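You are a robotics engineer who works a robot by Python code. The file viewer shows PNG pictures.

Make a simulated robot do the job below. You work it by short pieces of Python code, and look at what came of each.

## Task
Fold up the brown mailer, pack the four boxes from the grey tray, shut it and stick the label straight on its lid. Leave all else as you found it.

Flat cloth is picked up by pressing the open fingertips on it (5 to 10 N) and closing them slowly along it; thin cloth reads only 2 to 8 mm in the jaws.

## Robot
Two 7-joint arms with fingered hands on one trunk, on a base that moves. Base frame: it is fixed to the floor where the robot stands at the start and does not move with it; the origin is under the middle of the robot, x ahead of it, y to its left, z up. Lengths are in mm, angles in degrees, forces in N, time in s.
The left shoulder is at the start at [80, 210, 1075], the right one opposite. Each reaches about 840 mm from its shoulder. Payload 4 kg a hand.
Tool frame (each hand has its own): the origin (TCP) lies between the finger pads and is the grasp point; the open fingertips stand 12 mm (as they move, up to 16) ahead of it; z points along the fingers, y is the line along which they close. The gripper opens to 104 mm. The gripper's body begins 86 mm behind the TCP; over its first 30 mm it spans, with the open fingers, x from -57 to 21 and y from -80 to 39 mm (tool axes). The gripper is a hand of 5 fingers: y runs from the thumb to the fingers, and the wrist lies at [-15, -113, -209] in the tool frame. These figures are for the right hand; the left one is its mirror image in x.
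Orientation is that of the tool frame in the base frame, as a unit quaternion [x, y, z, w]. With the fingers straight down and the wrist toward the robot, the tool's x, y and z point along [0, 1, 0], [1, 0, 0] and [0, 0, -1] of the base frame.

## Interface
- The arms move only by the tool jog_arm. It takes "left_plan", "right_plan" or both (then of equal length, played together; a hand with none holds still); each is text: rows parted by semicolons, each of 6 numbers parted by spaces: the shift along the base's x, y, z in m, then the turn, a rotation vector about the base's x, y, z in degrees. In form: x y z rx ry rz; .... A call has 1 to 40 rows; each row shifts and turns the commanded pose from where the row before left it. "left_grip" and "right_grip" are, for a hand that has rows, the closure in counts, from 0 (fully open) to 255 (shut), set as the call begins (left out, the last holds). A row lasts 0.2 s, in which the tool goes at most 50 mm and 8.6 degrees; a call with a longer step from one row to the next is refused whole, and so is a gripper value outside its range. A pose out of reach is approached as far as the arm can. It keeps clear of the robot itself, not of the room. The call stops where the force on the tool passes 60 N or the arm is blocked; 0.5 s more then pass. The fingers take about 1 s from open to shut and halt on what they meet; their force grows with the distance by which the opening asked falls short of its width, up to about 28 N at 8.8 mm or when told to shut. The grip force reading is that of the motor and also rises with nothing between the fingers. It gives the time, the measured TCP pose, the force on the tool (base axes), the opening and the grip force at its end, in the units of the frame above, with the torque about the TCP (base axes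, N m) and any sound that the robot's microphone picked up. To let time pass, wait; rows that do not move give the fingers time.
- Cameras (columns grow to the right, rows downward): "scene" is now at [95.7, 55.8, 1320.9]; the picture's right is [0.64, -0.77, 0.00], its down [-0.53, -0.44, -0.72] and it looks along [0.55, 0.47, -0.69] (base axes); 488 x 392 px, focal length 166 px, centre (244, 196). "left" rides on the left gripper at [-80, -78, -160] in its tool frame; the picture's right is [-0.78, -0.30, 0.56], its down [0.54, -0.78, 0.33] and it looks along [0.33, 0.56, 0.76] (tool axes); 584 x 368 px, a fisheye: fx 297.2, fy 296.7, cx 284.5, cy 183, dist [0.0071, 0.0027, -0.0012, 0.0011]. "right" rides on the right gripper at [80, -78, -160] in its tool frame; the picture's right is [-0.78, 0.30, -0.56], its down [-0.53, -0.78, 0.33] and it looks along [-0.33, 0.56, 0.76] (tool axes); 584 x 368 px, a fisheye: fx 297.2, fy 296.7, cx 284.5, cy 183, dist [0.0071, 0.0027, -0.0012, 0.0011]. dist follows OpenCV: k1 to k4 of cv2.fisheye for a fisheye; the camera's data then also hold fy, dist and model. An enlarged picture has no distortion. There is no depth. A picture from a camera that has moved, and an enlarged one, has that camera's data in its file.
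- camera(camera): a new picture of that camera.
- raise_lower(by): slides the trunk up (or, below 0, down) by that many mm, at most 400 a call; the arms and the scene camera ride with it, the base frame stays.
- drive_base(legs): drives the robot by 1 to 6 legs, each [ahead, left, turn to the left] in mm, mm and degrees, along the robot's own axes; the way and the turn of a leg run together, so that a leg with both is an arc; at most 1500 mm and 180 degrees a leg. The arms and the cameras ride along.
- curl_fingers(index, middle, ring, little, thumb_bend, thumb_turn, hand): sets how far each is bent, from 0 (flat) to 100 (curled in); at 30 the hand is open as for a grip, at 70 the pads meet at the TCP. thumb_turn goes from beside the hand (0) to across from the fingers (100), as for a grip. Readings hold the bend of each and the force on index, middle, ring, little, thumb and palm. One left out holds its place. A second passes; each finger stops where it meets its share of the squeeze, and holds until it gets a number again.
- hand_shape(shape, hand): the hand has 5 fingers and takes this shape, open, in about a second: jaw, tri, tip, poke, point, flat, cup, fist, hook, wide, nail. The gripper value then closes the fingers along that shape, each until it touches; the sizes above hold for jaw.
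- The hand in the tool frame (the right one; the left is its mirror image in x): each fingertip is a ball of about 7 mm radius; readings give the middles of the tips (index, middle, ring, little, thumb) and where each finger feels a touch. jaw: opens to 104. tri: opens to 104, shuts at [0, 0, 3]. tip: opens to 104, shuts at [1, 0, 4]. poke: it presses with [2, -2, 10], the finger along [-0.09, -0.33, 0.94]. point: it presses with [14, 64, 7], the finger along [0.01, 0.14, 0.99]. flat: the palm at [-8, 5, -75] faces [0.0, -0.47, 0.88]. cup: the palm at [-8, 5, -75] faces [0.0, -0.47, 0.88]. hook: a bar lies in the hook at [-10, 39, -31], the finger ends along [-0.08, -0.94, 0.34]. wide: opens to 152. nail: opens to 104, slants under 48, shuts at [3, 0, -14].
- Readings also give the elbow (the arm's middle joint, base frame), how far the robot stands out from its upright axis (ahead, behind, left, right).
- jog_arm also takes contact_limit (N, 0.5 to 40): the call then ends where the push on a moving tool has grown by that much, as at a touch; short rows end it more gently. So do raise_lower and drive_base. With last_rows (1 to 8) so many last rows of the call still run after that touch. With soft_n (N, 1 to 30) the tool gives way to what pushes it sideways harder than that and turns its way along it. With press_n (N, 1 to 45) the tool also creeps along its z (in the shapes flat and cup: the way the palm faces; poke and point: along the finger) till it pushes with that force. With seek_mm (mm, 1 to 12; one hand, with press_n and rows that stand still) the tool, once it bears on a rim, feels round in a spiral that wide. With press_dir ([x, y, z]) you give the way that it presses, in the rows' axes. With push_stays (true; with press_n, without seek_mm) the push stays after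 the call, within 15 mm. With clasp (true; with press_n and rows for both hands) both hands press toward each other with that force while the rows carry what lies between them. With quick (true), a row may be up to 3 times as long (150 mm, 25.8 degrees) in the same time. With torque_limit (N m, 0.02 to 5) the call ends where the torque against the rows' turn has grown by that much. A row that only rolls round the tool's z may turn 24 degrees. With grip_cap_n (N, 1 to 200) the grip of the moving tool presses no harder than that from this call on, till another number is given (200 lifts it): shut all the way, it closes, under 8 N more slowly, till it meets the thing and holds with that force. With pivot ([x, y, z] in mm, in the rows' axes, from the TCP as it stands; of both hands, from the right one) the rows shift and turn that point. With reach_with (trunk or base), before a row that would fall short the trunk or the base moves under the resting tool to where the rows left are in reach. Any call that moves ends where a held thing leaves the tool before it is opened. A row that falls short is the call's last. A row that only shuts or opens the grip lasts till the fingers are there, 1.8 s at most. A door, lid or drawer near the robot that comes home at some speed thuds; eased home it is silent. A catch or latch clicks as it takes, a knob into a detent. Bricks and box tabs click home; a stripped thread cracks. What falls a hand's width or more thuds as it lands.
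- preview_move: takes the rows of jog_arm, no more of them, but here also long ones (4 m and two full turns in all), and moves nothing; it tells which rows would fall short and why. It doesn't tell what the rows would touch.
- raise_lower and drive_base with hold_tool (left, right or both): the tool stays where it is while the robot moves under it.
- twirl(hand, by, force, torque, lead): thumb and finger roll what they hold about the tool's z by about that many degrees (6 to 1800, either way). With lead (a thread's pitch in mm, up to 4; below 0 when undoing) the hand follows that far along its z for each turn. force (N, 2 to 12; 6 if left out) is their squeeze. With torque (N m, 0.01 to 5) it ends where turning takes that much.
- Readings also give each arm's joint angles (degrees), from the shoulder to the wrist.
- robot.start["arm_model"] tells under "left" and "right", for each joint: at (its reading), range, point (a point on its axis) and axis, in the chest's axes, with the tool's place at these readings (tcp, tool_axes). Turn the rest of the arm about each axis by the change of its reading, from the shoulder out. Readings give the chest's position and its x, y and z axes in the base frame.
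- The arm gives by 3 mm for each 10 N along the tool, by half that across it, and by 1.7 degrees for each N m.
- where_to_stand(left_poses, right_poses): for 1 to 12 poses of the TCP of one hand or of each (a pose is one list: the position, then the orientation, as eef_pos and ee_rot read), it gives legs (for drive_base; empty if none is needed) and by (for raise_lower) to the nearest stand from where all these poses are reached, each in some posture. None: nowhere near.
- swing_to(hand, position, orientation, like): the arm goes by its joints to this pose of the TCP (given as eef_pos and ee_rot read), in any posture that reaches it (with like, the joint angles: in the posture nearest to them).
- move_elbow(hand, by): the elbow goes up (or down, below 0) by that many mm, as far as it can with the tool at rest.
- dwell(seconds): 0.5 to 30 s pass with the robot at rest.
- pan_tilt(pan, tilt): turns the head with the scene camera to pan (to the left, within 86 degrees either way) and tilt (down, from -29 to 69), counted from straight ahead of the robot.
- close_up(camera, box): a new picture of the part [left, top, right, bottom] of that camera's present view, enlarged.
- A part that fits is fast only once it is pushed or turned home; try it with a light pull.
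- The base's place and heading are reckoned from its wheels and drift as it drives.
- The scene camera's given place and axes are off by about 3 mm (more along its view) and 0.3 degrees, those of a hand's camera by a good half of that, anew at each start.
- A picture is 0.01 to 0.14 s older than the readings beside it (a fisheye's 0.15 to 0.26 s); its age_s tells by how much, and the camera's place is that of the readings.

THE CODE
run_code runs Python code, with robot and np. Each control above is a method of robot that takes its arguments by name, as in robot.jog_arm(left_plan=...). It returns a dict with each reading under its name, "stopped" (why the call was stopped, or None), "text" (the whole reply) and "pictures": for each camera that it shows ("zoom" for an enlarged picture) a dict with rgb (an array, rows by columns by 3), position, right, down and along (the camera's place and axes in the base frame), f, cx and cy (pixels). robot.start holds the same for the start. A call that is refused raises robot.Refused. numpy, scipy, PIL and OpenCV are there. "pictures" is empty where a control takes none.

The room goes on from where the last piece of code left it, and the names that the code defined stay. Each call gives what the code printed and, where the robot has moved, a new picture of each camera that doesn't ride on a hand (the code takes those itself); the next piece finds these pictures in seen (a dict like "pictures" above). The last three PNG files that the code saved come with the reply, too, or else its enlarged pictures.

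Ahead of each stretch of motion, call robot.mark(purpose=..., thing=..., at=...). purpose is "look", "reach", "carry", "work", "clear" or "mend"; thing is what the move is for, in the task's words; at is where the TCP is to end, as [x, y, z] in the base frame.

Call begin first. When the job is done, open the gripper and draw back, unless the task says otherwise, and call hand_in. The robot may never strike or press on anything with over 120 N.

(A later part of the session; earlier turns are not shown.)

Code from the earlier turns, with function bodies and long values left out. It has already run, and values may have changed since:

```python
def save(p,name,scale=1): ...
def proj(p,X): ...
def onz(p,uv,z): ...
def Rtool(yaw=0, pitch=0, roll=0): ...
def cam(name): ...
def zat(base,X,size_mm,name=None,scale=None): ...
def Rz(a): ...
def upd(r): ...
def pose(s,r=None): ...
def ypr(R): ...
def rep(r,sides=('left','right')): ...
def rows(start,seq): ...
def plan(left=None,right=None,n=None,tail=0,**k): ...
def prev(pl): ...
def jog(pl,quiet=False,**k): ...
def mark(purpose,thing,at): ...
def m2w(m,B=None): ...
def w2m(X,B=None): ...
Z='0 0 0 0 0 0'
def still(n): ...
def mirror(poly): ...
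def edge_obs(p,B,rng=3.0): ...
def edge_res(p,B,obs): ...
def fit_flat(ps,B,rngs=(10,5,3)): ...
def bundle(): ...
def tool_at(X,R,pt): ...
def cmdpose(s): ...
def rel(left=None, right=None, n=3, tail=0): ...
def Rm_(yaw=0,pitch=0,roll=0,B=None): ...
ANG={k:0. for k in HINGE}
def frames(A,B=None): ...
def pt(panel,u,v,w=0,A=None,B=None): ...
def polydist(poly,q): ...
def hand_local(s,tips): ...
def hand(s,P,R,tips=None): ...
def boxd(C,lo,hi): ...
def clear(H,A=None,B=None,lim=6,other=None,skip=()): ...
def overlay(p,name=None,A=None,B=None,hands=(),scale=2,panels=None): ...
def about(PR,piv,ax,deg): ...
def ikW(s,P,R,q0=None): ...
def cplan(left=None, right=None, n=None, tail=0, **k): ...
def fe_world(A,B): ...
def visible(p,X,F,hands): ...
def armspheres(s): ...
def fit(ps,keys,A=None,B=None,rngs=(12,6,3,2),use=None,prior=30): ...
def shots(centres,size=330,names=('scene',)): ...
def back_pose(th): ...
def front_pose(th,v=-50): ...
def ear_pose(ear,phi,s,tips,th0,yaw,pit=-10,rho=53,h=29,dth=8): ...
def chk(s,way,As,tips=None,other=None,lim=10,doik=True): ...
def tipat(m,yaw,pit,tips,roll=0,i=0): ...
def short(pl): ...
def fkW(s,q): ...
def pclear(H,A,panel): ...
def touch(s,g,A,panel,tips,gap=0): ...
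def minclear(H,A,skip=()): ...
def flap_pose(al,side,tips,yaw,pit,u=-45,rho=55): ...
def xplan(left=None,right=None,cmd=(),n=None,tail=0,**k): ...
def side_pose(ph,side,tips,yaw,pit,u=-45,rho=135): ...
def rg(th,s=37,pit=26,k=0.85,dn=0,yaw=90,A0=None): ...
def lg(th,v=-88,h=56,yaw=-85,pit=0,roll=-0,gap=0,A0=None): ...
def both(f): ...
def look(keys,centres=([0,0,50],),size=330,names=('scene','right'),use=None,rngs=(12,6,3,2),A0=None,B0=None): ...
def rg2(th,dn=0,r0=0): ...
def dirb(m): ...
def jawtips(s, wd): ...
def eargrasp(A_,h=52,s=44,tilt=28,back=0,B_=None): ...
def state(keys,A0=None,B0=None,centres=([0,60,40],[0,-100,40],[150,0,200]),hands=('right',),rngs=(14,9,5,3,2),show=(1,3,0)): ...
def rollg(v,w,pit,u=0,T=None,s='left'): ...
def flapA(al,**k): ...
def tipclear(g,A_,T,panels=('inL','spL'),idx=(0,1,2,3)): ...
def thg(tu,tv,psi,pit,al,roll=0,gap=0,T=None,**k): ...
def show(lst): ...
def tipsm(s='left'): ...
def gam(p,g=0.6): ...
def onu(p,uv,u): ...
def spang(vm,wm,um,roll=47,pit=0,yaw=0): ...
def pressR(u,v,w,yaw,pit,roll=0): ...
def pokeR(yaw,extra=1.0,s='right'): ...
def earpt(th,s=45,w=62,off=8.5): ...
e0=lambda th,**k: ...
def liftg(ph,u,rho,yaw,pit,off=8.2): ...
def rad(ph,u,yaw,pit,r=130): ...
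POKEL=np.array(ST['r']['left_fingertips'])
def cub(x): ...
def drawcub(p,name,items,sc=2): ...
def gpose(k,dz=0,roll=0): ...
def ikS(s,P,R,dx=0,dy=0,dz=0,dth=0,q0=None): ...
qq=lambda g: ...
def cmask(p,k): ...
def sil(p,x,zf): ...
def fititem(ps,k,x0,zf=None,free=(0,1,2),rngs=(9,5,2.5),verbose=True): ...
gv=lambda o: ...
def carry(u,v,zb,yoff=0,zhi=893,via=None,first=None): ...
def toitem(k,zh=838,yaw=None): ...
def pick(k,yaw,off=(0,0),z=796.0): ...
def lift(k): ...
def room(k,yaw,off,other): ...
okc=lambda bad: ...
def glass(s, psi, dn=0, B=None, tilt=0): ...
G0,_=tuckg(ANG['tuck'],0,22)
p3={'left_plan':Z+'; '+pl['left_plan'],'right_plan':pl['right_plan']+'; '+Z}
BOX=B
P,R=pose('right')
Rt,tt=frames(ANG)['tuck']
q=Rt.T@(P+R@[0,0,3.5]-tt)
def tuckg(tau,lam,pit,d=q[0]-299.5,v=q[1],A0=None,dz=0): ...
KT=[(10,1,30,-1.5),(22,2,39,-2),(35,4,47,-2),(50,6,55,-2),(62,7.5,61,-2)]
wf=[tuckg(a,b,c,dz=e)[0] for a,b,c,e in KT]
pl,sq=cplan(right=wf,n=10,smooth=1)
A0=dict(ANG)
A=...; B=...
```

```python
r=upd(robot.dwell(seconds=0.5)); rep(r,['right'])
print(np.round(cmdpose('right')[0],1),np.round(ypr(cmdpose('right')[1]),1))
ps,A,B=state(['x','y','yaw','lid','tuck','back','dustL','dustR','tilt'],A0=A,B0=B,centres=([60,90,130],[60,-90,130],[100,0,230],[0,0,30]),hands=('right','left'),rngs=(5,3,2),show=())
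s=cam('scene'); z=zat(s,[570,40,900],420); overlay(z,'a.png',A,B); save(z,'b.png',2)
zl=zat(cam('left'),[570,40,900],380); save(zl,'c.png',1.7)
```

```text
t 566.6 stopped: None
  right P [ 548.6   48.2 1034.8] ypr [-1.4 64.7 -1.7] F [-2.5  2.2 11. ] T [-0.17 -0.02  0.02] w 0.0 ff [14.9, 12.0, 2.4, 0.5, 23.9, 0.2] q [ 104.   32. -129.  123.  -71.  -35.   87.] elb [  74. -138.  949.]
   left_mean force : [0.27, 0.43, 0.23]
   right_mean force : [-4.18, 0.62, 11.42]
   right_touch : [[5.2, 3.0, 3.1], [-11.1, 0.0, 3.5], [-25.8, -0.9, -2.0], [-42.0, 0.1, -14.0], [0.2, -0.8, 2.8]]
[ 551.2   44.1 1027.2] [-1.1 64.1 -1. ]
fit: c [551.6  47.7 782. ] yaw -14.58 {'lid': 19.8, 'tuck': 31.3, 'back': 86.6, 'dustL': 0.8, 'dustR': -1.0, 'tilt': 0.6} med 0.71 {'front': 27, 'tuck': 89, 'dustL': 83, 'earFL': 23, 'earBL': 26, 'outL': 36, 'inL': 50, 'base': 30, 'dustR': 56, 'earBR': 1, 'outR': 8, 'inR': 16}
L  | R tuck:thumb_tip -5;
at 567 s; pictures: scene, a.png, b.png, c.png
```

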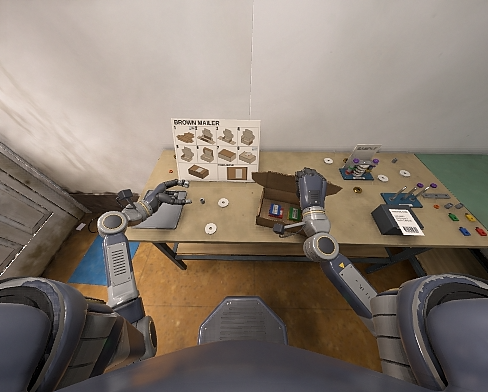

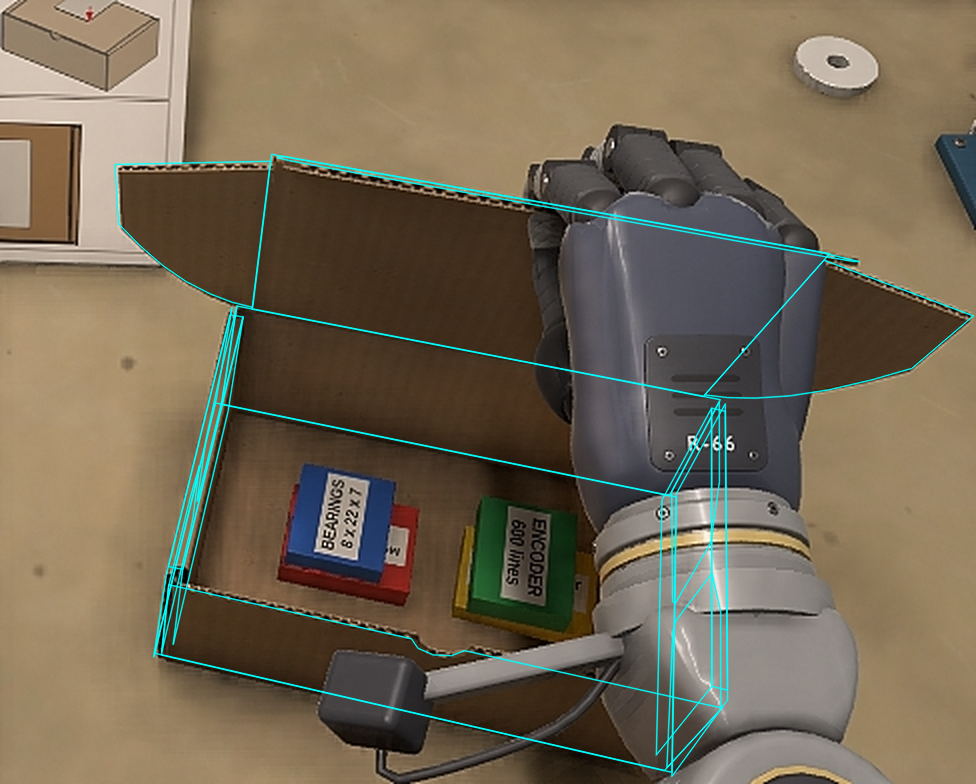

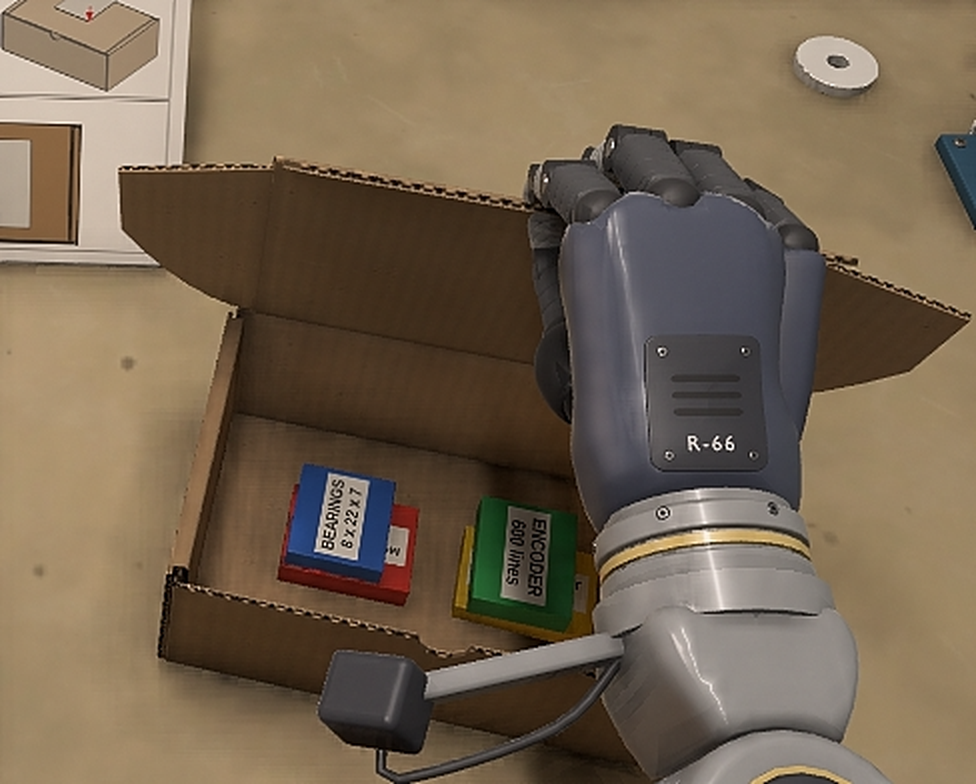

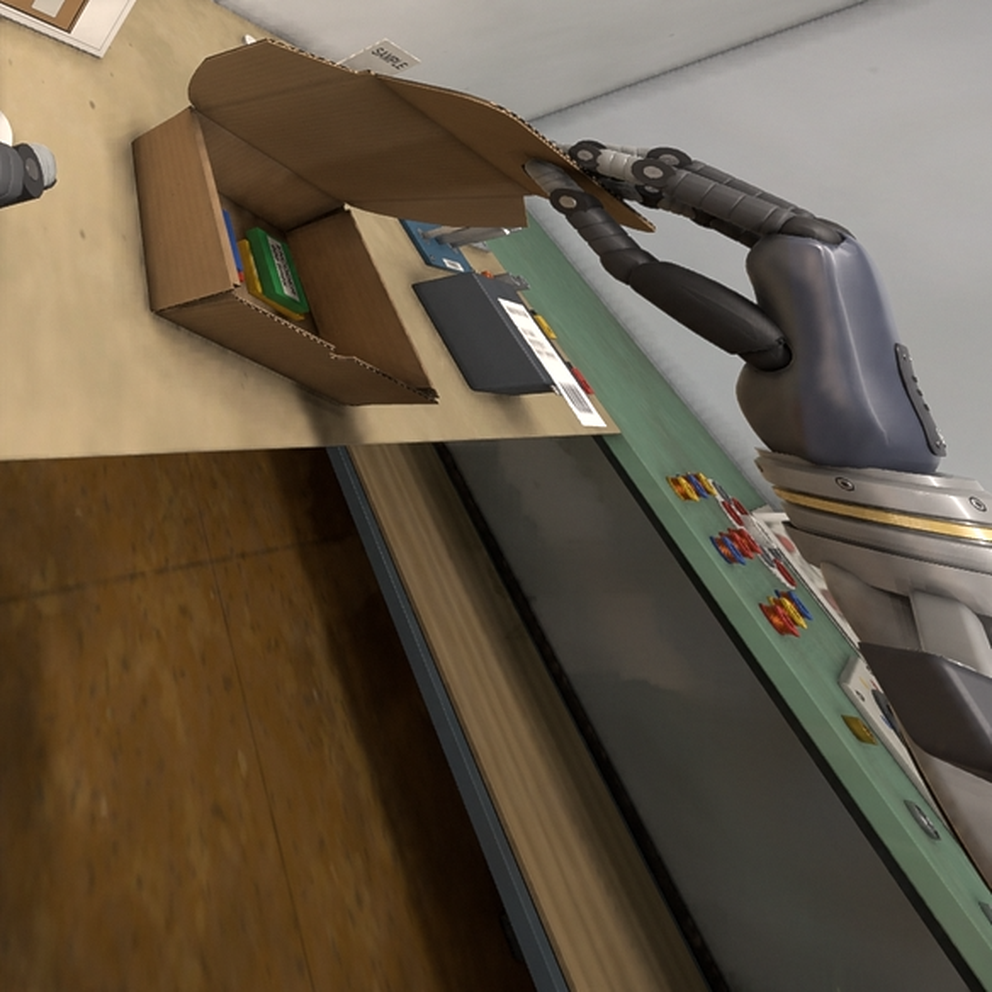

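```python
A['tilt']=0; BOX=B; ANG.update(A); Mz=Rz(BOX['yaw'])
for nm,uv in (('blue',(338,515)),):
    X=onz(z,np.array(uv)/2,804.3); print(nm,np.round(X,1),np.round(w2m(X),1))
XB=onz(z,np.array([338,515])/2,804.3)
HR=hand('right',*pose('right'))
AR=armspheres('right'); HRA=tuple(np.concatenate([a,b]) for a,b in zip(HR,AR))
for yaw in (-20,-35,-50,-65):
    R=pokeR(yaw,s='left'); g=tool_at(XB+[0,0,7.3],R,POKEL[0]); H=hand('left',*g,tips=POKEL)
    q,e,er,el=ikW('left',*g)
    print(yaw,np.round(g[0]),np.round(q),round(e,1),np.round(el),clear(H,other=HRA,lim=30,skip=('base',)))
    print('   other',((np.linalg.norm(H[1][:,None]-HRA[1],axis=-1)-HRA[2]).min(1)-H[2]).min())
```

```text
blue [569.9  91.2 804.3] [ 6.8 46.7 22.3]
-20 [571.  94. 814.] [  1.  31. -57.  76.   4. -39.  32.] 0.0 [271. 464. 934.] front:thumb 15; earFL:little 17; earBL:little 14; outL:little 12; spL:little 6; inL:little 6; table:index_tip 24;
   other 43.50947624076167
-35 [572.  93. 814.] [  7.  36. -62.  72.  36. -33.   0.] 0.0 [292. 483. 949.] front:thumb 19; lid:little 29; earFL:little_tip 23; earBL:little 14; outL:little_tip 10; spL:little 5; inL:little 5; table:index_tip 24;
   other 48.71382781940787
-50 [572.  93. 814.] [  7.  42. -61.  63.  70. -37. -35.] 0.0 [316. 485. 967.] front:thumb 27; lid:palm 17; dustL:palm 20; earFL:thumb 15; earBL:little 14; outL:little_tip 12; spL:little_tip 7; inL:little_tip 7; table:index_tip 24;
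   other 72.69162752804334
-65 [573.  92. 814.] [ -0.  46. -49.  50.  85. -52. -62.] 0.0 [333. 458. 979.] back:little 23; lid:palm 7; dustL:palm 16; earFL:thumb 6; earBL:little_tip 17; outL:thumb 7; spL:thumb 0; inL:thumb 0; table:index_tip 24;
   other 106.10981464087317
at 567 s; pictures: none, as the robot has not moved
```

```python
def other_d(H,HO): return ((np.linalg.norm(H[1][:,None]-HO[1],axis=-1)-HO[2]).min(1)-H[2]).min()
Ra=pokeR(-32,s='left'); XA=m2w([4,34,0]); XA[2]=804.3+7.3
GA=tool_at(XA,Ra,POKEL[0])
wl=[(np.array([520,330,935.]),Rm_(-10,8,-45)),(m2w([-22,150,112]),Rm_(-34,22,-22)),(m2w([-8,62,92]),Rm_(-34,22,-12)),(GA[0]+[0,0,28],Ra),(GA[0]+[0,0,2],Ra)]
pl,sq=plan(left=wl,smooth=1,step=32,astep=6.5,tail=1)
print(len(sq['left']),short(pl)); q=None
for i,a in enumerate(sq['left']):
    H=hand('left',*a,tips=POKEL); print(i,np.round(w2m(a[0])),clear(H,lim=14,skip=('base',)),'o %.0f'%other_d(H,HRA))
```

```text
23 every row is in reach
0 [-106.  378.  173.]  o 317
1 [-108.  374.  173.]  o 313
2 [-111.  367.  173.]  o 307
3 [-114.  356.  172.]  o 298
4 [-115.  341.  169.]  o 286
5 [-115.  326.  166.]  o 273
6 [-112.  309.  163.]  o 259
7 [-108.  291.  159.]  o 244
8 [-103.  272.  155.]  o 230
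9 [-96. 253. 150.]  o 214
10 [-81. 232. 142.]  o 202
11 [-61. 210. 133.]  o 184
12 [-41. 186. 124.]  o 157
13 [-26. 161. 115.]  o 131
14 [-18. 133. 108.]  o 100
15 [-14. 102. 103.]  o 65
16 [-10.  74.  97.]  o 34
17 [-3. 50. 84.]  o 15
18 [ 5. 37. 64.]  o 19
19 [ 5. 37. 48.]  o 30
20 [ 5. 37. 38.]  o 37
21 [ 5. 37. 34.]  o 40
22 [ 5. 37. 34.]  o 40
at 567 s; pictures: scene
```

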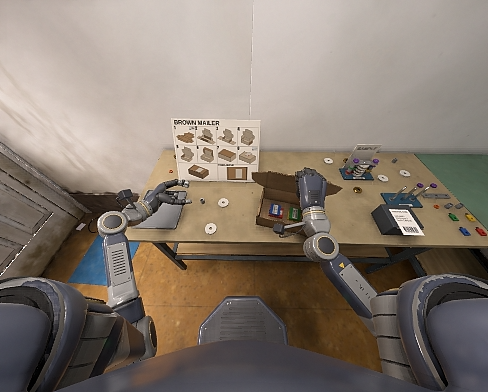

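```python
P,R=pose('right'); Rt,tt=frames(ANG)['tuck']; qq=Rt.T@(P+R@[0,0,3.5]-tt); print(qq, np.round(ypr(Mz.T@R),1))
def tuckg(tau,lid,pit,yaw=-4,A0=None,dz=0):
    A=dict(A0 or ANG); A['tuck']=tau; A['lid']=lid
    X=pt('tuck',qq[0],qq[1],0,A)+[0,0,dz]; return tool_at(X,Rtool(yaw,pit,0),[0,0,3.5]),A
for ya in (-32,-45):
  Ra=pokeR(ya,s='left'); GA=tool_at(XA,Ra,POKEL[0]); HA=hand('left',*GA,tips=POKEL); print(ya,clear(HA,lim=20,skip=('base',)))
  q=None
  for tau,lid,pit in [(31,19,64),(50,13,66),(70,9,70),(90,6,74),(102,5,76)]:
    g,A_=tuckg(tau,lid,pit); H=hand('right',*g); q,e,er,el=ikW('right',*g,q0=q)
    print(tau,np.round(g[0]),np.round(q),round(e,1),'o %.0f'%other_d(H,HA),clear(H,A_,skip=('tuck',),lim=15),'|',clear(HA,A_,lim=5,skip=('base',)))
```

```text
[351.256   0.447   0.068] [13.2 64.7 -1.7]
-32 front:thumb 15; spL:little_tip 16; inL:little_tip 16;
31 [ 551.   48. 1036.] [  76.   52. -124.  123.  -62.  -64.   98.] 0.0 o 44  | 
50 [ 559.   46. 1030.] [  76.   51. -124.  119.  -66.  -63.  101.] 0.0 o 29  | 
70 [ 564.   44. 1018.] [  76.   50. -126.  114.  -75.  -64.  109.] 0.0 o 5  | 
90 [ 570.   43. 1003.] [  76.   48. -128.  108.  -83.  -66.  116.] 0.0 o -20  | 
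102 [574.  42. 993.] [  75.   46. -128.  104.  -87.  -67.  119.] 0.0 o -30  | 
-45 spL:little_tip 17; inL:little_tip 17;
31 [ 551.   48. 1036.] [  76.   52. -124.  123.  -62.  -64.   98.] 0.0 o 54  | 
50 [ 559.   46. 1030.] [  76.   51. -124.  119.  -66.  -63.  101.] 0.0 o 40  | 
70 [ 564.   44. 1018.] [  76.   50. -126.  114.  -75.  -64.  109.] 0.0 o 19  | 
90 [ 570.   43. 1003.] [  76.   48. -128.  108.  -83.  -66.  116.] 0.0 o -0  | 
102 [574.  42. 993.] [  75.   46. -128.  104.  -87.  -67.  119.] 0.0 o -7  |
at 567 s; pictures: none, as the robot has not moved
```

```python
for ya,uu,vv in ((-55,0,33),(-62,0,33),(-68,-4,32),(-75,-6,32)):
  XA=m2w([uu,vv,0]); XA[2]=811.6
  Ra=pokeR(ya,s='left'); GA=tool_at(XA,Ra,POKEL[0]); HA=hand('left',*GA,tips=POKEL); print(ya,np.round(ikW('left',*GA)[0]),clear(HA,lim=20,skip=('base',)))
  out=[]
  for tau,lid,pit in [(31,19,64),(70,9,68),(90,6,71),(102,5,73)]:
    g,A_=tuckg(tau,lid,pit,yaw=-1); H=hand('right',*g); d=(np.linalg.norm(H[1][:,None]-HA[1],axis=-1)-HA[2])-H[2][:,None]; i,j=np.unravel_index(d.argmin(),d.shape)
    out.append('%d: %.0f %s-%s'%(tau,d.min(),H[0][i],HA[0][j]))
  print('   ',out)
```

```text
-55 [  4.  42. -59.  61.  75. -40. -42.] lid:palm 20; spL:thumb 20; inL:thumb 20;
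    ['31: 75 cam-cam', '70: 49 cam-cam', '90: 35 cam-cam', '102: 29 cam-cam']
-62 [  1.  44. -53.  55.  82. -47. -55.] lid:palm 15; earFL:thumb 20; spL:thumb 15; inL:thumb 15;
    ['31: 89 cam-cam', '70: 66 cam-cam', '90: 53 cam-cam', '102: 48 cam-cam']
-68 [ -2.  46. -49.  50.  85. -53. -63.] lid:palm 15; earFL:thumb 17; outL:thumb 19; spL:thumb 13; inL:thumb 13;
    ['31: 100 cam-cam', '70: 78 cam-cam', '90: 66 cam-cam', '102: 61 cam-cam']
-75 [ -6.  49. -45.  43.  89. -60. -72.] lid:palm 14; earFL:thumb 14; outL:thumb 16; spL:thumb 10; inL:thumb 10;
    ['31: 115 cam-cam', '70: 94 cam-cam', '90: 82 thumb-palm', '102: 72 thumb-palm']
at 567 s; pictures: none, as the robot has not moved
```

```python
XA=m2w([0,33,0]); XA[2]=811.6
Ra=pokeR(-60,s='left'); GA=tool_at(XA,Ra,POKEL[0])
wl=[(np.array([525,340,938.]),Rm_(-15,10,-45)),(m2w([-35,150,112]),Rm_(-50,22,-15)),(m2w([-22,58,95]),Rm_(-58,21,-4)),(GA[0]+Mz@[-4,0,30],Ra),(GA[0]+[0,0,2],Ra)]
pl,sq=plan(left=wl,smooth=1,step=32,astep=6.5,tail=1)
print(len(sq['left']),short(pl)); q=None
for i,a in enumerate(sq['left']):
    H=hand('left',*a,tips=POKEL); print(i,np.round(w2m(a[0])),clear(H,lim=14,skip=('base',)),'o %.0f'%other_d(H,HRA))
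```

```text
26 every row is in reach
0 [-105.  378.  173.]  o 317
1 [-106.  375.  173.]  o 314
2 [-108.  369.  173.]  o 309
3 [-109.  360.  172.]  o 303
4 [-110.  349.  170.]  o 294
5 [-110.  335.  168.]  o 283
6 [-108.  321.  166.]  o 272
7 [-106.  307.  163.]  o 261
8 [-103.  292.  159.]  o 249
9 [-99. 276. 156.]  o 237
10 [-93. 261. 152.]  o 226
11 [-85. 245. 146.]  o 216
12 [-74. 228. 139.]  o 209
13 [-63. 211. 132.]  o 198
14 [-52. 192. 125.]  o 179
15 [-42. 171. 118.]  o 160
16 [-35. 149. 112.]  o 140
17 [-30. 120. 107.]  o 112
18 [-27.  87. 103.]  o 82
19 [-22.  60.  96.]  o 59
20 [-11.  41.  80.]  o 56
21 [-2. 35. 61.] lid:palm 12; o 66
22 [ 1. 35. 47.] lid:palm 13; o 73
23 [ 2. 35. 38.]  o 79
24 [ 2. 35. 34.]  o 81
25 [ 2. 35. 34.]  o 81
at 567 s; pictures: scene
```

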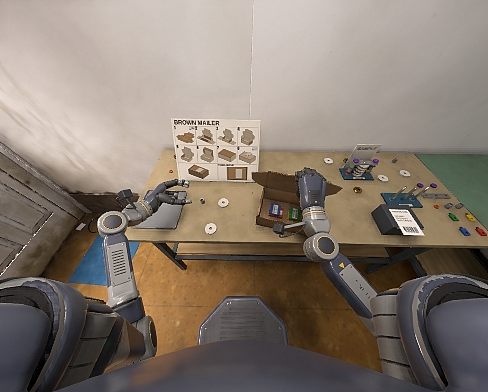

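```python
mark('reach','mailer, held down through the packed boxes',GA[0])
upd(robot.hand_shape(shape='poke',hand='left'))
pl,sq=plan(left=wl,smooth=1,step=34,astep=7.2,tail=1)
r=jog(pl); tipsm('left')
l=cam('left'); save(l,'a.png',2)
print(np.round(w2m(onz(l,proj(l,pose('left')[0]),804.3))))
```

```text
t 574.0 stopped: None
  left P [562.2  80.1 816.6] ypr [-74.6  20.7  -5.4] F [-0.6  1.1  2.5] T [-0.02  0.03  0.02] w 0.2 ff [2.7, 0.0, 0.1, 0.0, 0.1, 0.1] q [  4.  46. -63.  57.  86. -41. -50.] elb [340. 479. 984.]
   left_touch : [[0.3, 2.5, 9.2], None, None, None, None]
   right_touch : [[6.7, 2.5, 2.4], [-10.5, -1.0, 2.6], [-26.1, -2.6, -1.3], [-41.4, -3.0, -13.5], [-0.6, -2.4, 2.2]]
   left joints allow a turn about the tool's z of : [50.0, -100.0]
left tips m [[0.0, 31.0, 33.0], [3.0, 58.0, 77.0], [15.0, 71.0, 81.0], [23.0, 81.0, 86.0], [-10.0, 48.0, 73.0]] touch [[5.0, 29.0, 27.0], None, None, None, None]
[14. 26. 22.]
at 574 s; pictures: scene, a.png
```

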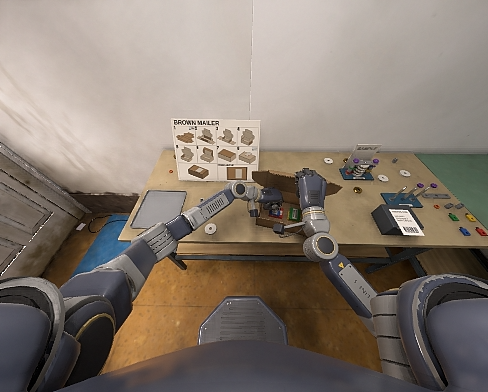

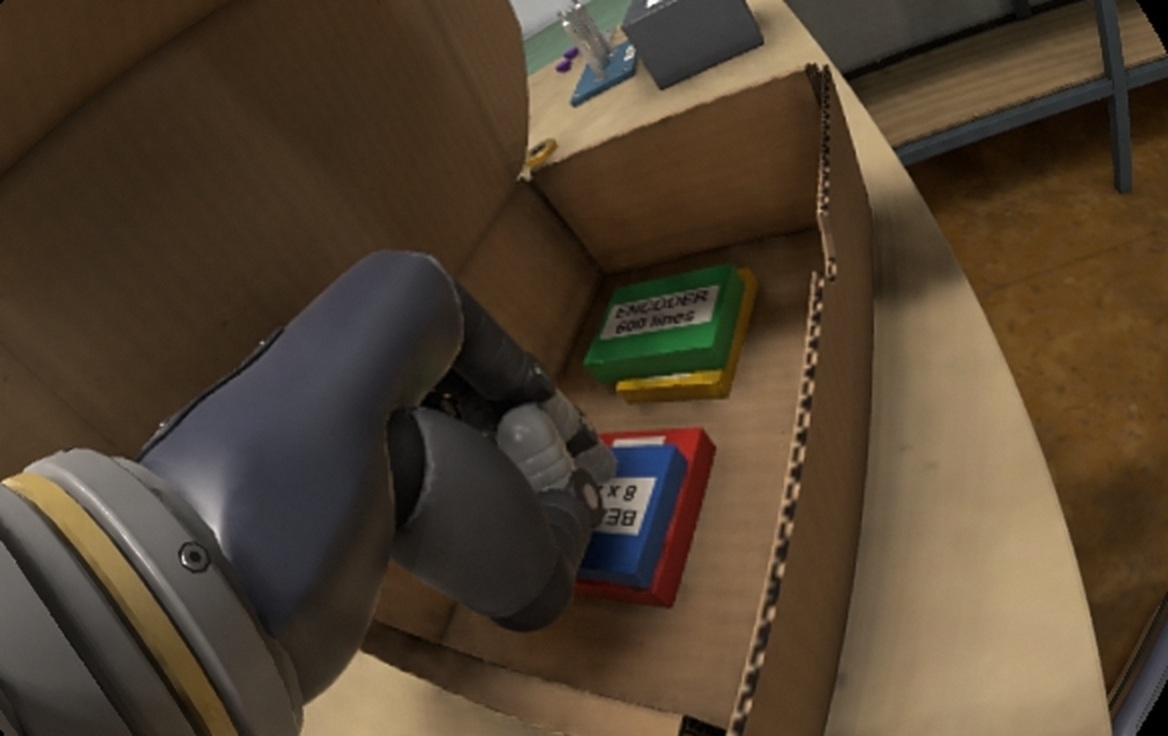

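```python
for uv in [(620,447),(676,445),(640,575),(585,572)]: print(np.round(w2m(onz(l,np.array(uv)/2,807.5)),1))
zat(l,pose('left')[0],70,'a.png')
print(np.round(w2m(onz(z,np.array([393,480])/2,807.5)),1),np.round(w2m(onz(z,np.array([381,570])/2,807.5)),1))
```

```text
[ 0.4 19.6 25.5]
[-21.7  19.7  25.5]
[-23.5  64.5  25.5]
[-4.  65.7 25.5]
[31.7 23.7 25.5] [-21.   23.1  25.5]
at 574 s; pictures: a.png
```

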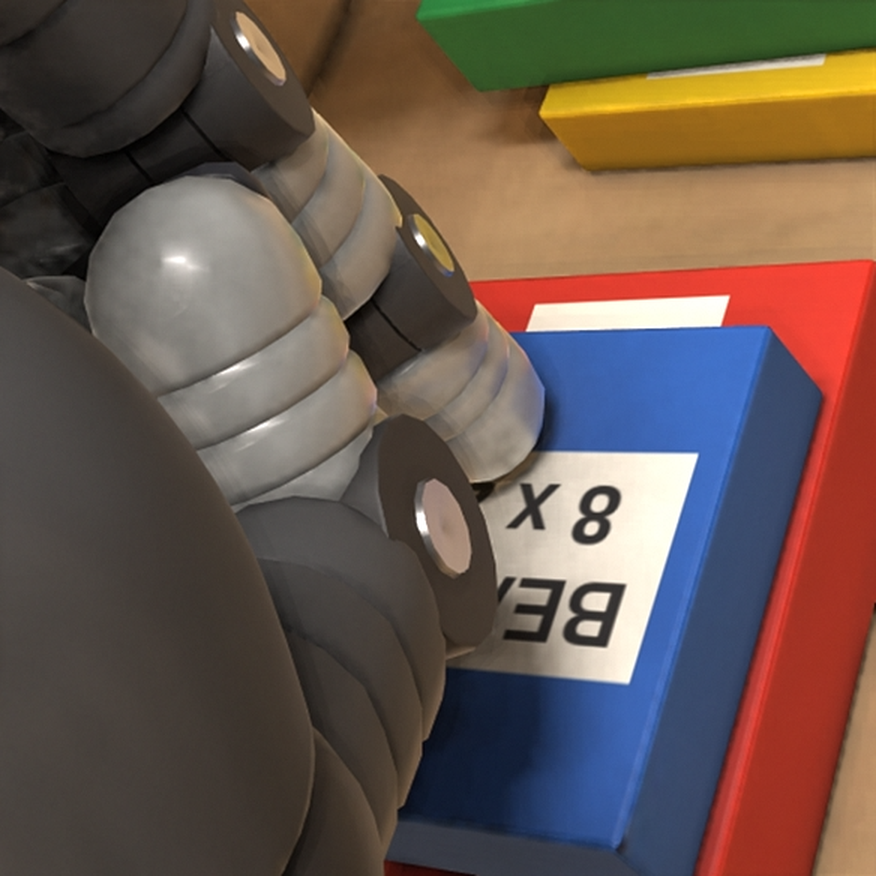

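```python
mark('work','front tuck of the mailer lid',tuckg(102,6,73)[0][0])
r=jog({'left_plan':still(4)},press_n=16,press_dir=[0,0,-1],push_stays=True); tipsm('left')
wf=[tuckg(a,b,c,yaw=-2,dz=e)[0] for a,b,c,e in [(45,15,65,-7),(60,12,67,-6),(72,10,68,-5)]]
pl,sq=cplan(right=wf,n=7,smooth=1,tail=2); print(np.round([g[0] for g in sq['right']]).tolist(),short(pl))
r=jog(pl); rep(r,['left'])
A0=dict(ANG); A0['tuck']=68; A0['lid']=11
ps,A,B=state(['x','y','yaw','lid','tuck','back'],A0=A0,centres=([60,90,130],[60,-90,130],[100,0,230],[0,0,30]),hands=('right','left'),rngs=(14,9,5,3,2),show=(4,5,2))
```

```text
t 575.3 stopped: None
  left P [562.4  79.7 815.4] ypr [-74.8  21.2  -5.6] F [-2.4  2.4 16. ] T [-0.09 -0.01 -0.02] w 0.2 ff [15.1, 0.0, 0.0, 0.0, 0.0, 0.0] q [  4.  46. -63.  57.  87. -41. -52.] elb [336. 481. 982.]
   left_mean force : [-2.51, 0.18, 12.67]
   left_still pressing with : 16
   left_touch : [[-0.2, 3.4, 10.2], None, None, None, None]
   right_mean force : [-1.72, 1.4, 6.13]
   right_touch : [[6.9, 1.8, 3.1], [-10.2, -1.6, 3.4], [-25.9, -3.7, -1.0], [-41.4, -2.9, -14.5], [0.7, -2.9, 3.0]]
   left joints allow a turn about the tool's z of : [50.0, -10.0]
left tips m [[1.0, 31.0, 31.0], [3.0, 58.0, 75.0], [16.0, 71.0, 79.0], [23.0, 81.0, 84.0], [-9.0, 48.0, 71.0]] touch [[5.0, 27.0, 25.0], None, None, None, None]
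[[552.0, 45.0, 1027.0], [554.0, 46.0, 1026.0], [555.0, 46.0, 1025.0], [557.0, 46.0, 1023.0], [558.0, 46.0, 1018.0], [560.0, 45.0, 1012.0], [561.0, 45.0, 1010.0], [561.0, 45.0, 1010.0], [561.0, 45.0, 1010.0]] every row is in reach
t 577.4 stopped: None
  right P [ 556.6   46.7 1015.8] ypr [-1.9 66.5  0.7] F [-1.9 -0.5  8.2] T [-0.22 -0.14 -0.08] w 0.0 ff [14.1, 15.2, 2.4, 0.1, 24.4, 0.0] q [  92.   39. -127.  118.  -77.  -46.  102.] elb [ 104. -173.  971.]
   left_mean force : [-2.71, 1.8, 15.56]
   left_still pressing with : 16
   left_touch : [[0.5, 2.9, 9.8], None, None, None, None]
   right_mean force : [-1.44, -2.33, 7.65]
   right_touch : [[6.3, -0.8, 3.5], [-14.5, -0.6, 7.2], [-27.2, -2.0, 1.0], None, [-1.1, -4.6, 1.2]]
   right joints allow a turn about the tool's z of : [150.0, -90.0]
t 577.4 stopped: None
  left P [562.4  79.8 815.5] ypr [-74.8  21.2  -5.3] F [-2.1  2.6 16. ] T [-0.06  0.01 -0.02] w 0.2 ff [15.4, 0.0, 0.1, 0.0, 0.0, 0.0] q [  4.  46. -63.  57.  87. -41. -52.] elb [336. 481. 982.]
   left_mean force : [-2.71, 1.8, 15.56]
   left_still pressing with : 16
   left_touch : [[0.5, 2.9, 9.8], None, None, None, None]
   right_mean force : [-1.44, -2.33, 7.65]
   right_touch : [[6.3, -0.8, 3.5], [-14.5, -0.6, 7.2], [-27.2, -2.0, 1.0], None, [-1.1, -4.6, 1.2]]
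   right joints allow a turn about the tool's z of : [150.0, -90.0]
fit: c [550.7  46.1 782. ] yaw -14.37 {'lid': 11.9, 'tuck': 70.9, 'back': 86.8} med 0.39 {'front': 30, 'tuck': 72, 'dustL': 51, 'earFL': 2, 'outL': 5, 'inL': 2, 'base': 9, 'dustR': 56, 'earFR': 1, 'outR': 4, 'inR': 15}
L  | R tuck:index_tip -2;
at 577 s; pictures: scene, a.png, b.png, c.png
```

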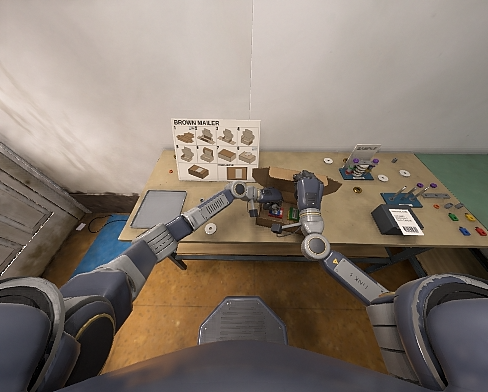

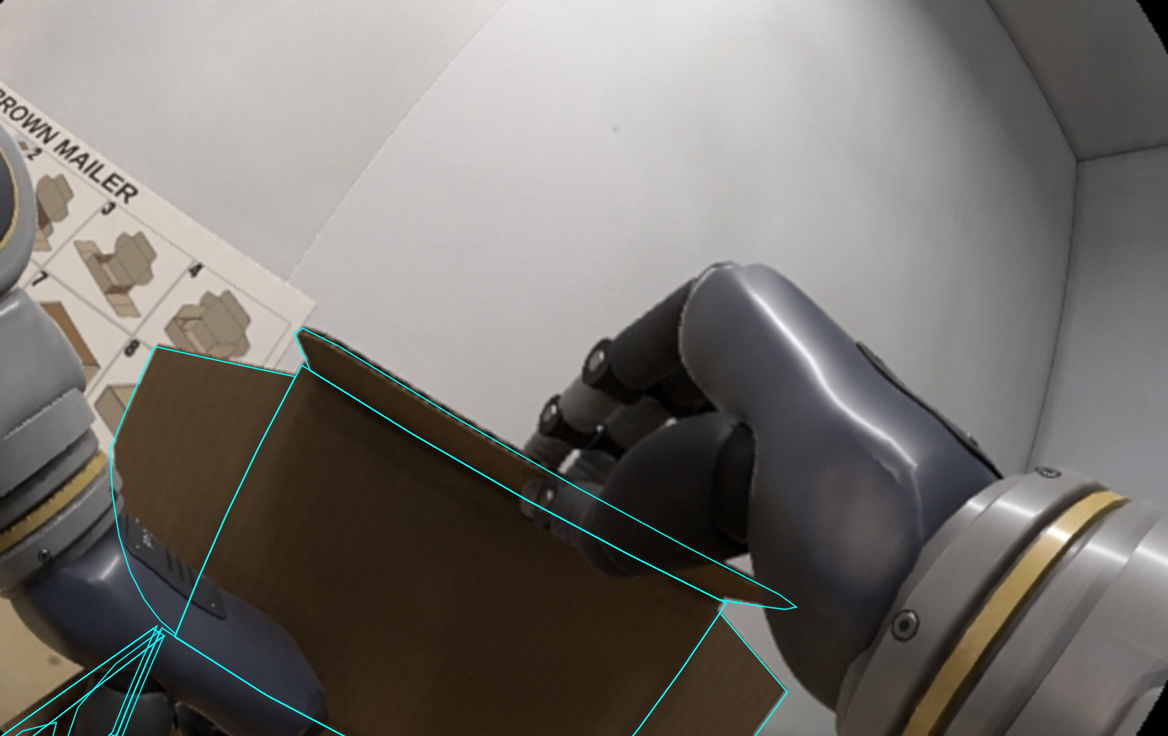

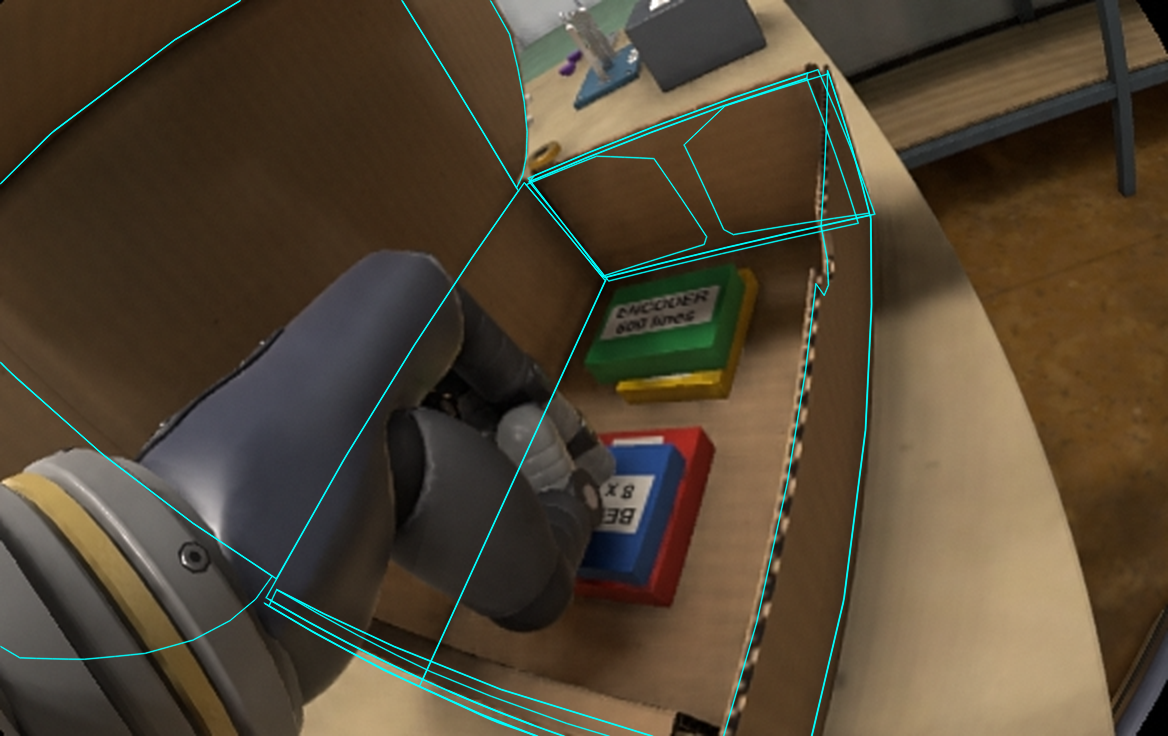

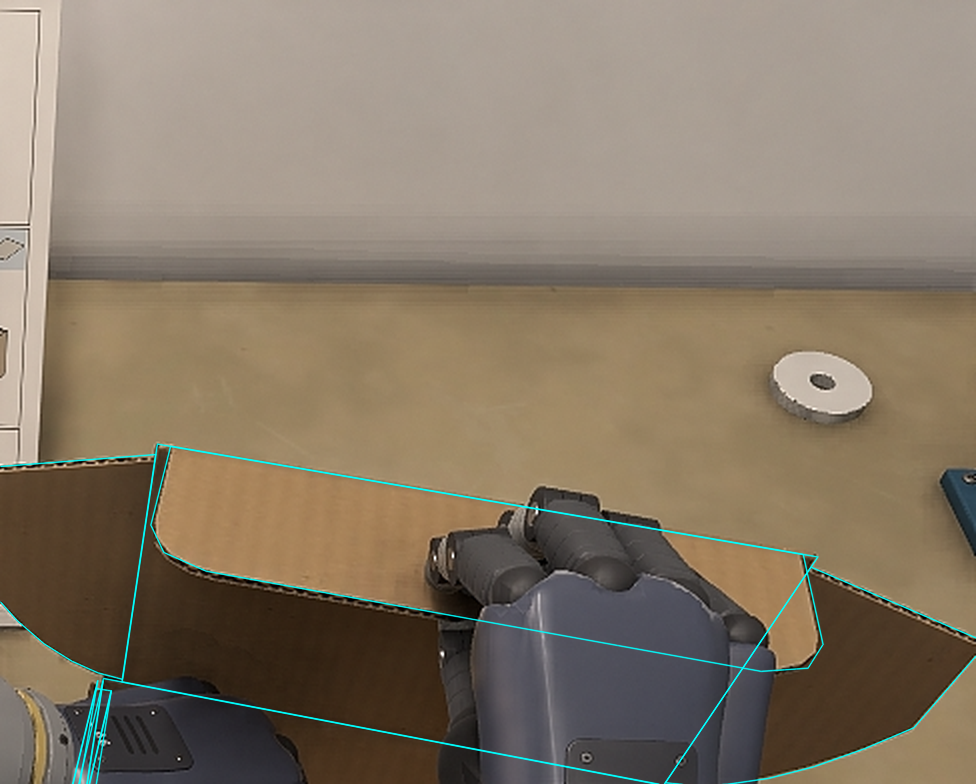

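```python
BOX=B; ANG.update(A); Mz=Rz(BOX['yaw'])
P,R=pose('right'); Rt,tt=frames(ANG)['tuck']; qq=Rt.T@(P+R@[0,0,3.5]-tt); print(qq)
KK=[(82,10,73,-5),(92,8.5,78,-5),(102,7.5,82,-5)]
wf=[tuckg(a,b,c,yaw=-2,dz=e)[0] for a,b,c,e in KK]
HA=hand('left',*pose('left')); HLA=tuple(np.concatenate([a,b]) for a,b in zip(HA,armspheres('left')))
for g,k in zip(wf,KK): 
    H=hand('right',*g); print(np.round(g[0]),'o %.0f'%other_d(H,HLA),clear(H,tuckg(*k[:3])[1],lim=20,skip=('tuck',)))
pl,sq=cplan(right=wf,n=6,smooth=1,tail=2); print(short(pl))
```

```text
[349.79    2.752  -2.421]
[ 560.   46. 1001.] o 48 
[564.  45. 993.] o 42 
[568.  44. 986.] o 40 
every row is in reach
at 577 s; pictures: scene
```

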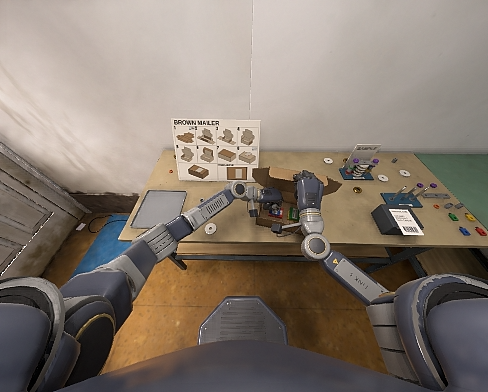

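```python
r=jog(pl)
A0=dict(ANG); A0['tuck']=100; A0['lid']=8
ps,A,B=state(['x','y','yaw','lid','tuck','back'],A0=A0,centres=([60,90,130],[60,-90,130],[60,0,220],[0,0,30]),hands=('right','left'),rngs=(14,9,5,3,2),show=(4,2))
```

```text
t 579.1 stopped: None
  right P [563.7  45.2 994.6] ypr [-2.7 81.7  0.2] F [-1.9 -1.4 12.9] T [-0.4  -0.4  -0.16] w 0.0 ff [12.2, 20.2, 5.4, 0.8, 26.1, 0.1] q [  84.   39. -129.  100. -103.  -63.  127.] elb [ 137. -176.  972.]
   left_mean force : [-1.89, 1.6, 15.19]
   left_still pressing with : 16
   left_touch : [[-0.4, 2.9, 10.0], None, None, None, None]
   right_mean force : [-2.06, -2.24, 12.43]
   right_touch : [[5.7, -1.0, 3.6], [-13.7, 2.7, 10.0], [-28.7, 0.3, 3.8], [-41.9, -4.7, -11.6], [0.7, -6.7, -1.7]]
   right joints allow a turn about the tool's z of : [170.0, -90.0]
fit: c [550.9  46.1 782. ] yaw -14.29 {'lid': 10.5, 'tuck': 96.0, 'back': 85.7} med 0.33 {'front': 43, 'tuck': 76, 'dustL': 50, 'earFL': 2, 'earBL': 3, 'outL': 5, 'inL': 1, 'base': 12, 'dustR': 55, 'earFR': 1, 'earBR': 1, 'outR': 4, 'inR': 13}
L  | R tuck:ring_tip -3;
at 579 s; pictures: scene, a.png, b.png
```

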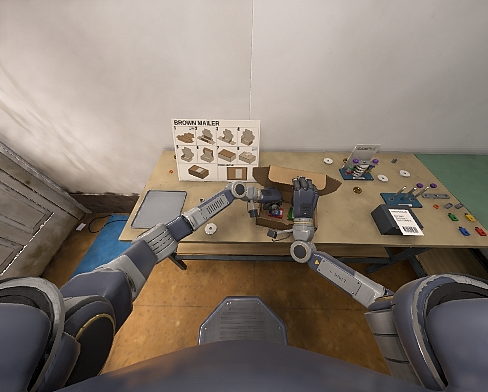

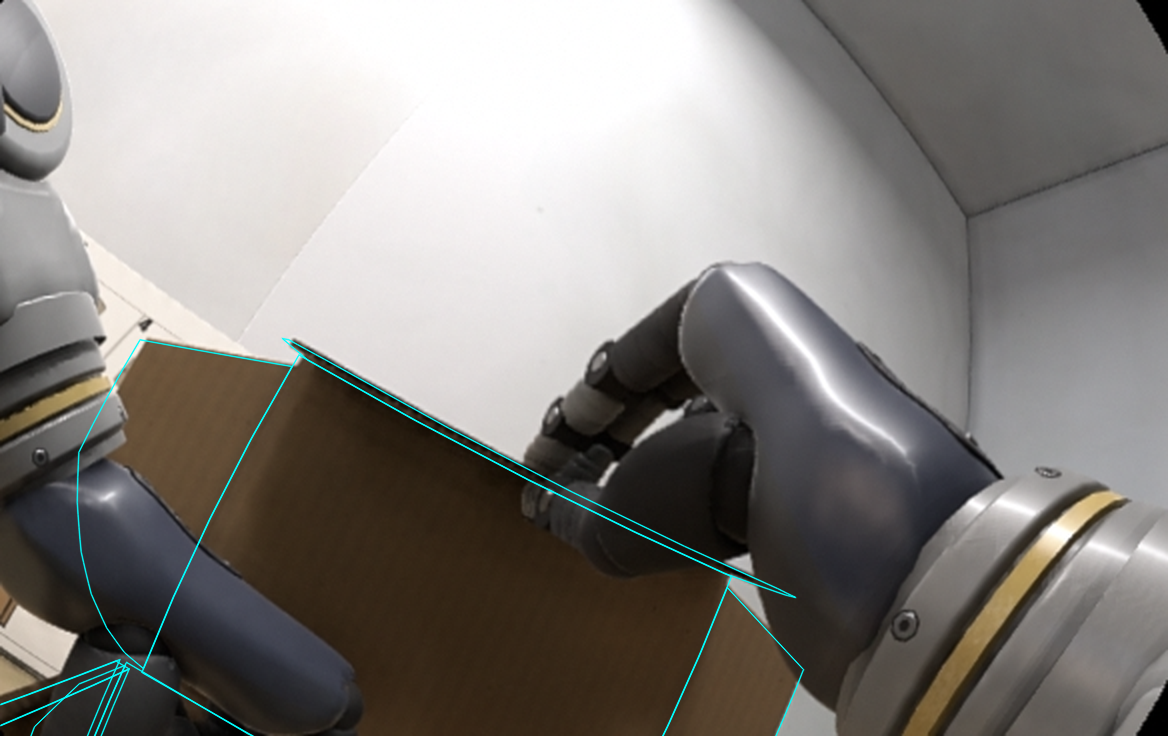

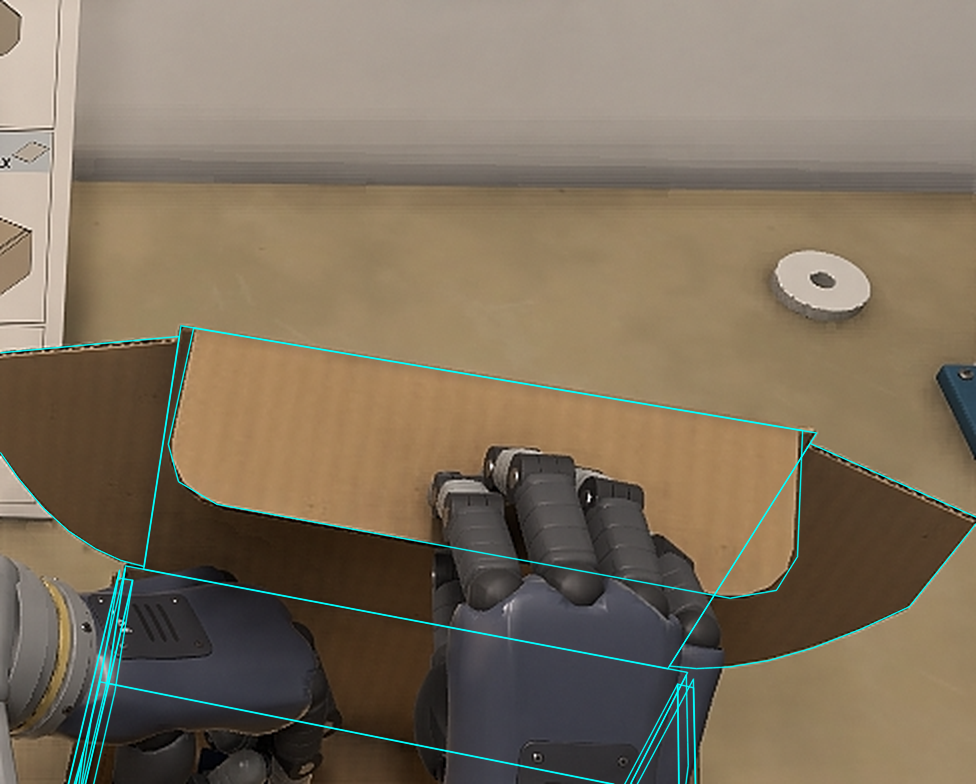

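```python
BOX=B; ANG.update(A); Mz=Rz(BOX['yaw'])
OPN=46
def flapg(s,phi,psi,d=52,l=76,off=0,dn=15,A0=None,B=None,opn=None):
    k='dustL' if s=='left' else 'dustR'; sv=1 if s=='left' else -1
    A=dict(A0 or ANG); A[k]=phi; T=jawtips(s,opn or OPN); c=(T[0]+T[1])/2
    X=pt(k,150.5+l,sv*(107+d),-8.6-off,A,B); lean=A['back']+A['lid']-90
    return tool_at(X,glass(s,psi,dn,B,tilt=lean),c),A
A1=dict(ANG); A1['tuck']=52; A1['lid']=7
P,R=pose('right'); Pc,Rc=cmdpose('right')
wr=[(P+Mz@[-4,0,12],R),(P+Mz@[-42,-8,32],Rtool(-2,76,3)),(m2w([-40,-130,235]),Rz(BOX['yaw']-8)@Rtool(0,50,45)),(flapg('right',0,14,d=105,l=92,off=4,A0=A1)[0]),flapg('right',0,10,d=72,off=12,A0=A1)[0],flapg('right',0,10,d=52,off=10,A0=A1)[0]]
pl,sq=cplan(right=wr,smooth=1,step=32,astep=7,tail=1); print(len(sq['right']),short(pl))
T=jawtips('right',OPN)
for i,g in enumerate(sq['right']):
    H=hand('right',*g,tips=T); print(i,np.round(w2m(g[0])),np.round(ypr(g[1])),clear(H,A1,lim=14),'o %.0f'%other_d(H,HLA))
SW=[(0,10),(30,22),(60,35),(90,46),(115,54),(133,58)]; q=None
for phi,psi in SW:
    g,A_=flapg('right',phi,psi,A0=A1); H=hand('right',*g,tips=T); q,e,er,el=ikW('right',*g,q0=q)
    print(phi,np.round(w2m(g[0])),np.round(q),round(e),clear(H,A_,lim=14),'o %.0f'%other_d(H,HLA))
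```

```text
25 right hand would fall short: row 14, 15, 16, 17, 18, 19, 20 (row 14: joint 1, 7 at its end (1 is at the shoulder); short by 4.0 mm and 1.0 degrees; an
0 [ 16.   3. 207.] [-1. 83. -0.] tuck:middle 2; o 43
1 [ 13.   3. 216.] [-2. 82. -0.] tuck:middle -4; o 40
2 [  5.   2. 228.] [-3. 81.  1.] tuck:middle -5; o 42
3 [-18.  -3. 241.] [-2. 78.  2.] tuck:middle_tip 13; o 67
4 [-33.  -8. 245.] [-3. 75.  6.]  o 87
5 [-41. -17. 244.] [-4. 73. 12.]  o 101
6 [-45. -33. 243.] [-6. 70. 18.]  o 113
7 [-47. -53. 242.] [-8. 67. 24.]  o 124
8 [-47. -74. 241.] [-11.  64.  29.]  o 136
9 [-46. -96. 239.] [-14.  60.  35.]  o 149
10 [ -43. -116.  237.] [-18.  55.  40.]  o 161
11 [ -40. -132.  235.] [-22.  50.  45.]  o 171
12 [ -33. -146.  231.] [-20.  46.  49.]  o 181
13 [ -23. -161.  225.] [-18.  42.  53.]  o 191
14 [ -10. -176.  218.] [-16.  38.  57.]  o 199
15 [   4. -189.  209.] [-15.  34.  61.]  o 208
16 [  20. -200.  199.] [-14.  29.  65.]  o 215
17 [  35. -207.  188.] [-14.  23.  69.]  o 221
18 [  50. -211.  177.] [-16.  17.  72.]  o 224
19 [  61. -209.  166.] [-18.  11.  75.]  o 223
20 [  67. -188.  155.] [-15.  11.  75.]  o 202
21 [  68. -172.  153.] [-14.  11.  75.] dustR:middle_tip 11; o 187
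22 [  67. -163.  153.] [-14.  11.  75.] dustR:middle_tip 10; o 178
23 [  66. -159.  153.] [-14.  11.  75.] dustR:ring_tip 9; o 174
24 [  66. -159.  153.] [-14.  11.  75.] dustR:ring_tip 9; o 174
0 [  56. -159.  153.] [  67.  105. -147.   85.  -94.  -53.  172.] 93 dustR:ring_tip 0; o 173
30 [  29. -150.  151.] [  77.   98. -147.   93.  -91.  -48.  172.] 61 dustR:index_tip 0; o 157
60 [   9. -128.  150.] [ 107.   58. -125.  105.  -89.  -15.  172.] 29 dustR:index_tip -0; o 130
90 [  1. -98. 150.] [ 107.   48. -134.  113.  -60.  -32.  172.] 50 dustR:index_tip -1; o 99
115 [  5. -72. 150.] [ 105.   41. -135.  114.  -56.  -50.  172.] 0 dustR:index_tip -1; o 72
133 [ 13. -55. 150.] [  95.   38. -131.  112.  -54.  -61.  171.] 0 dustR:index_tip -1; o 57
at 579 s; pictures: scene
```

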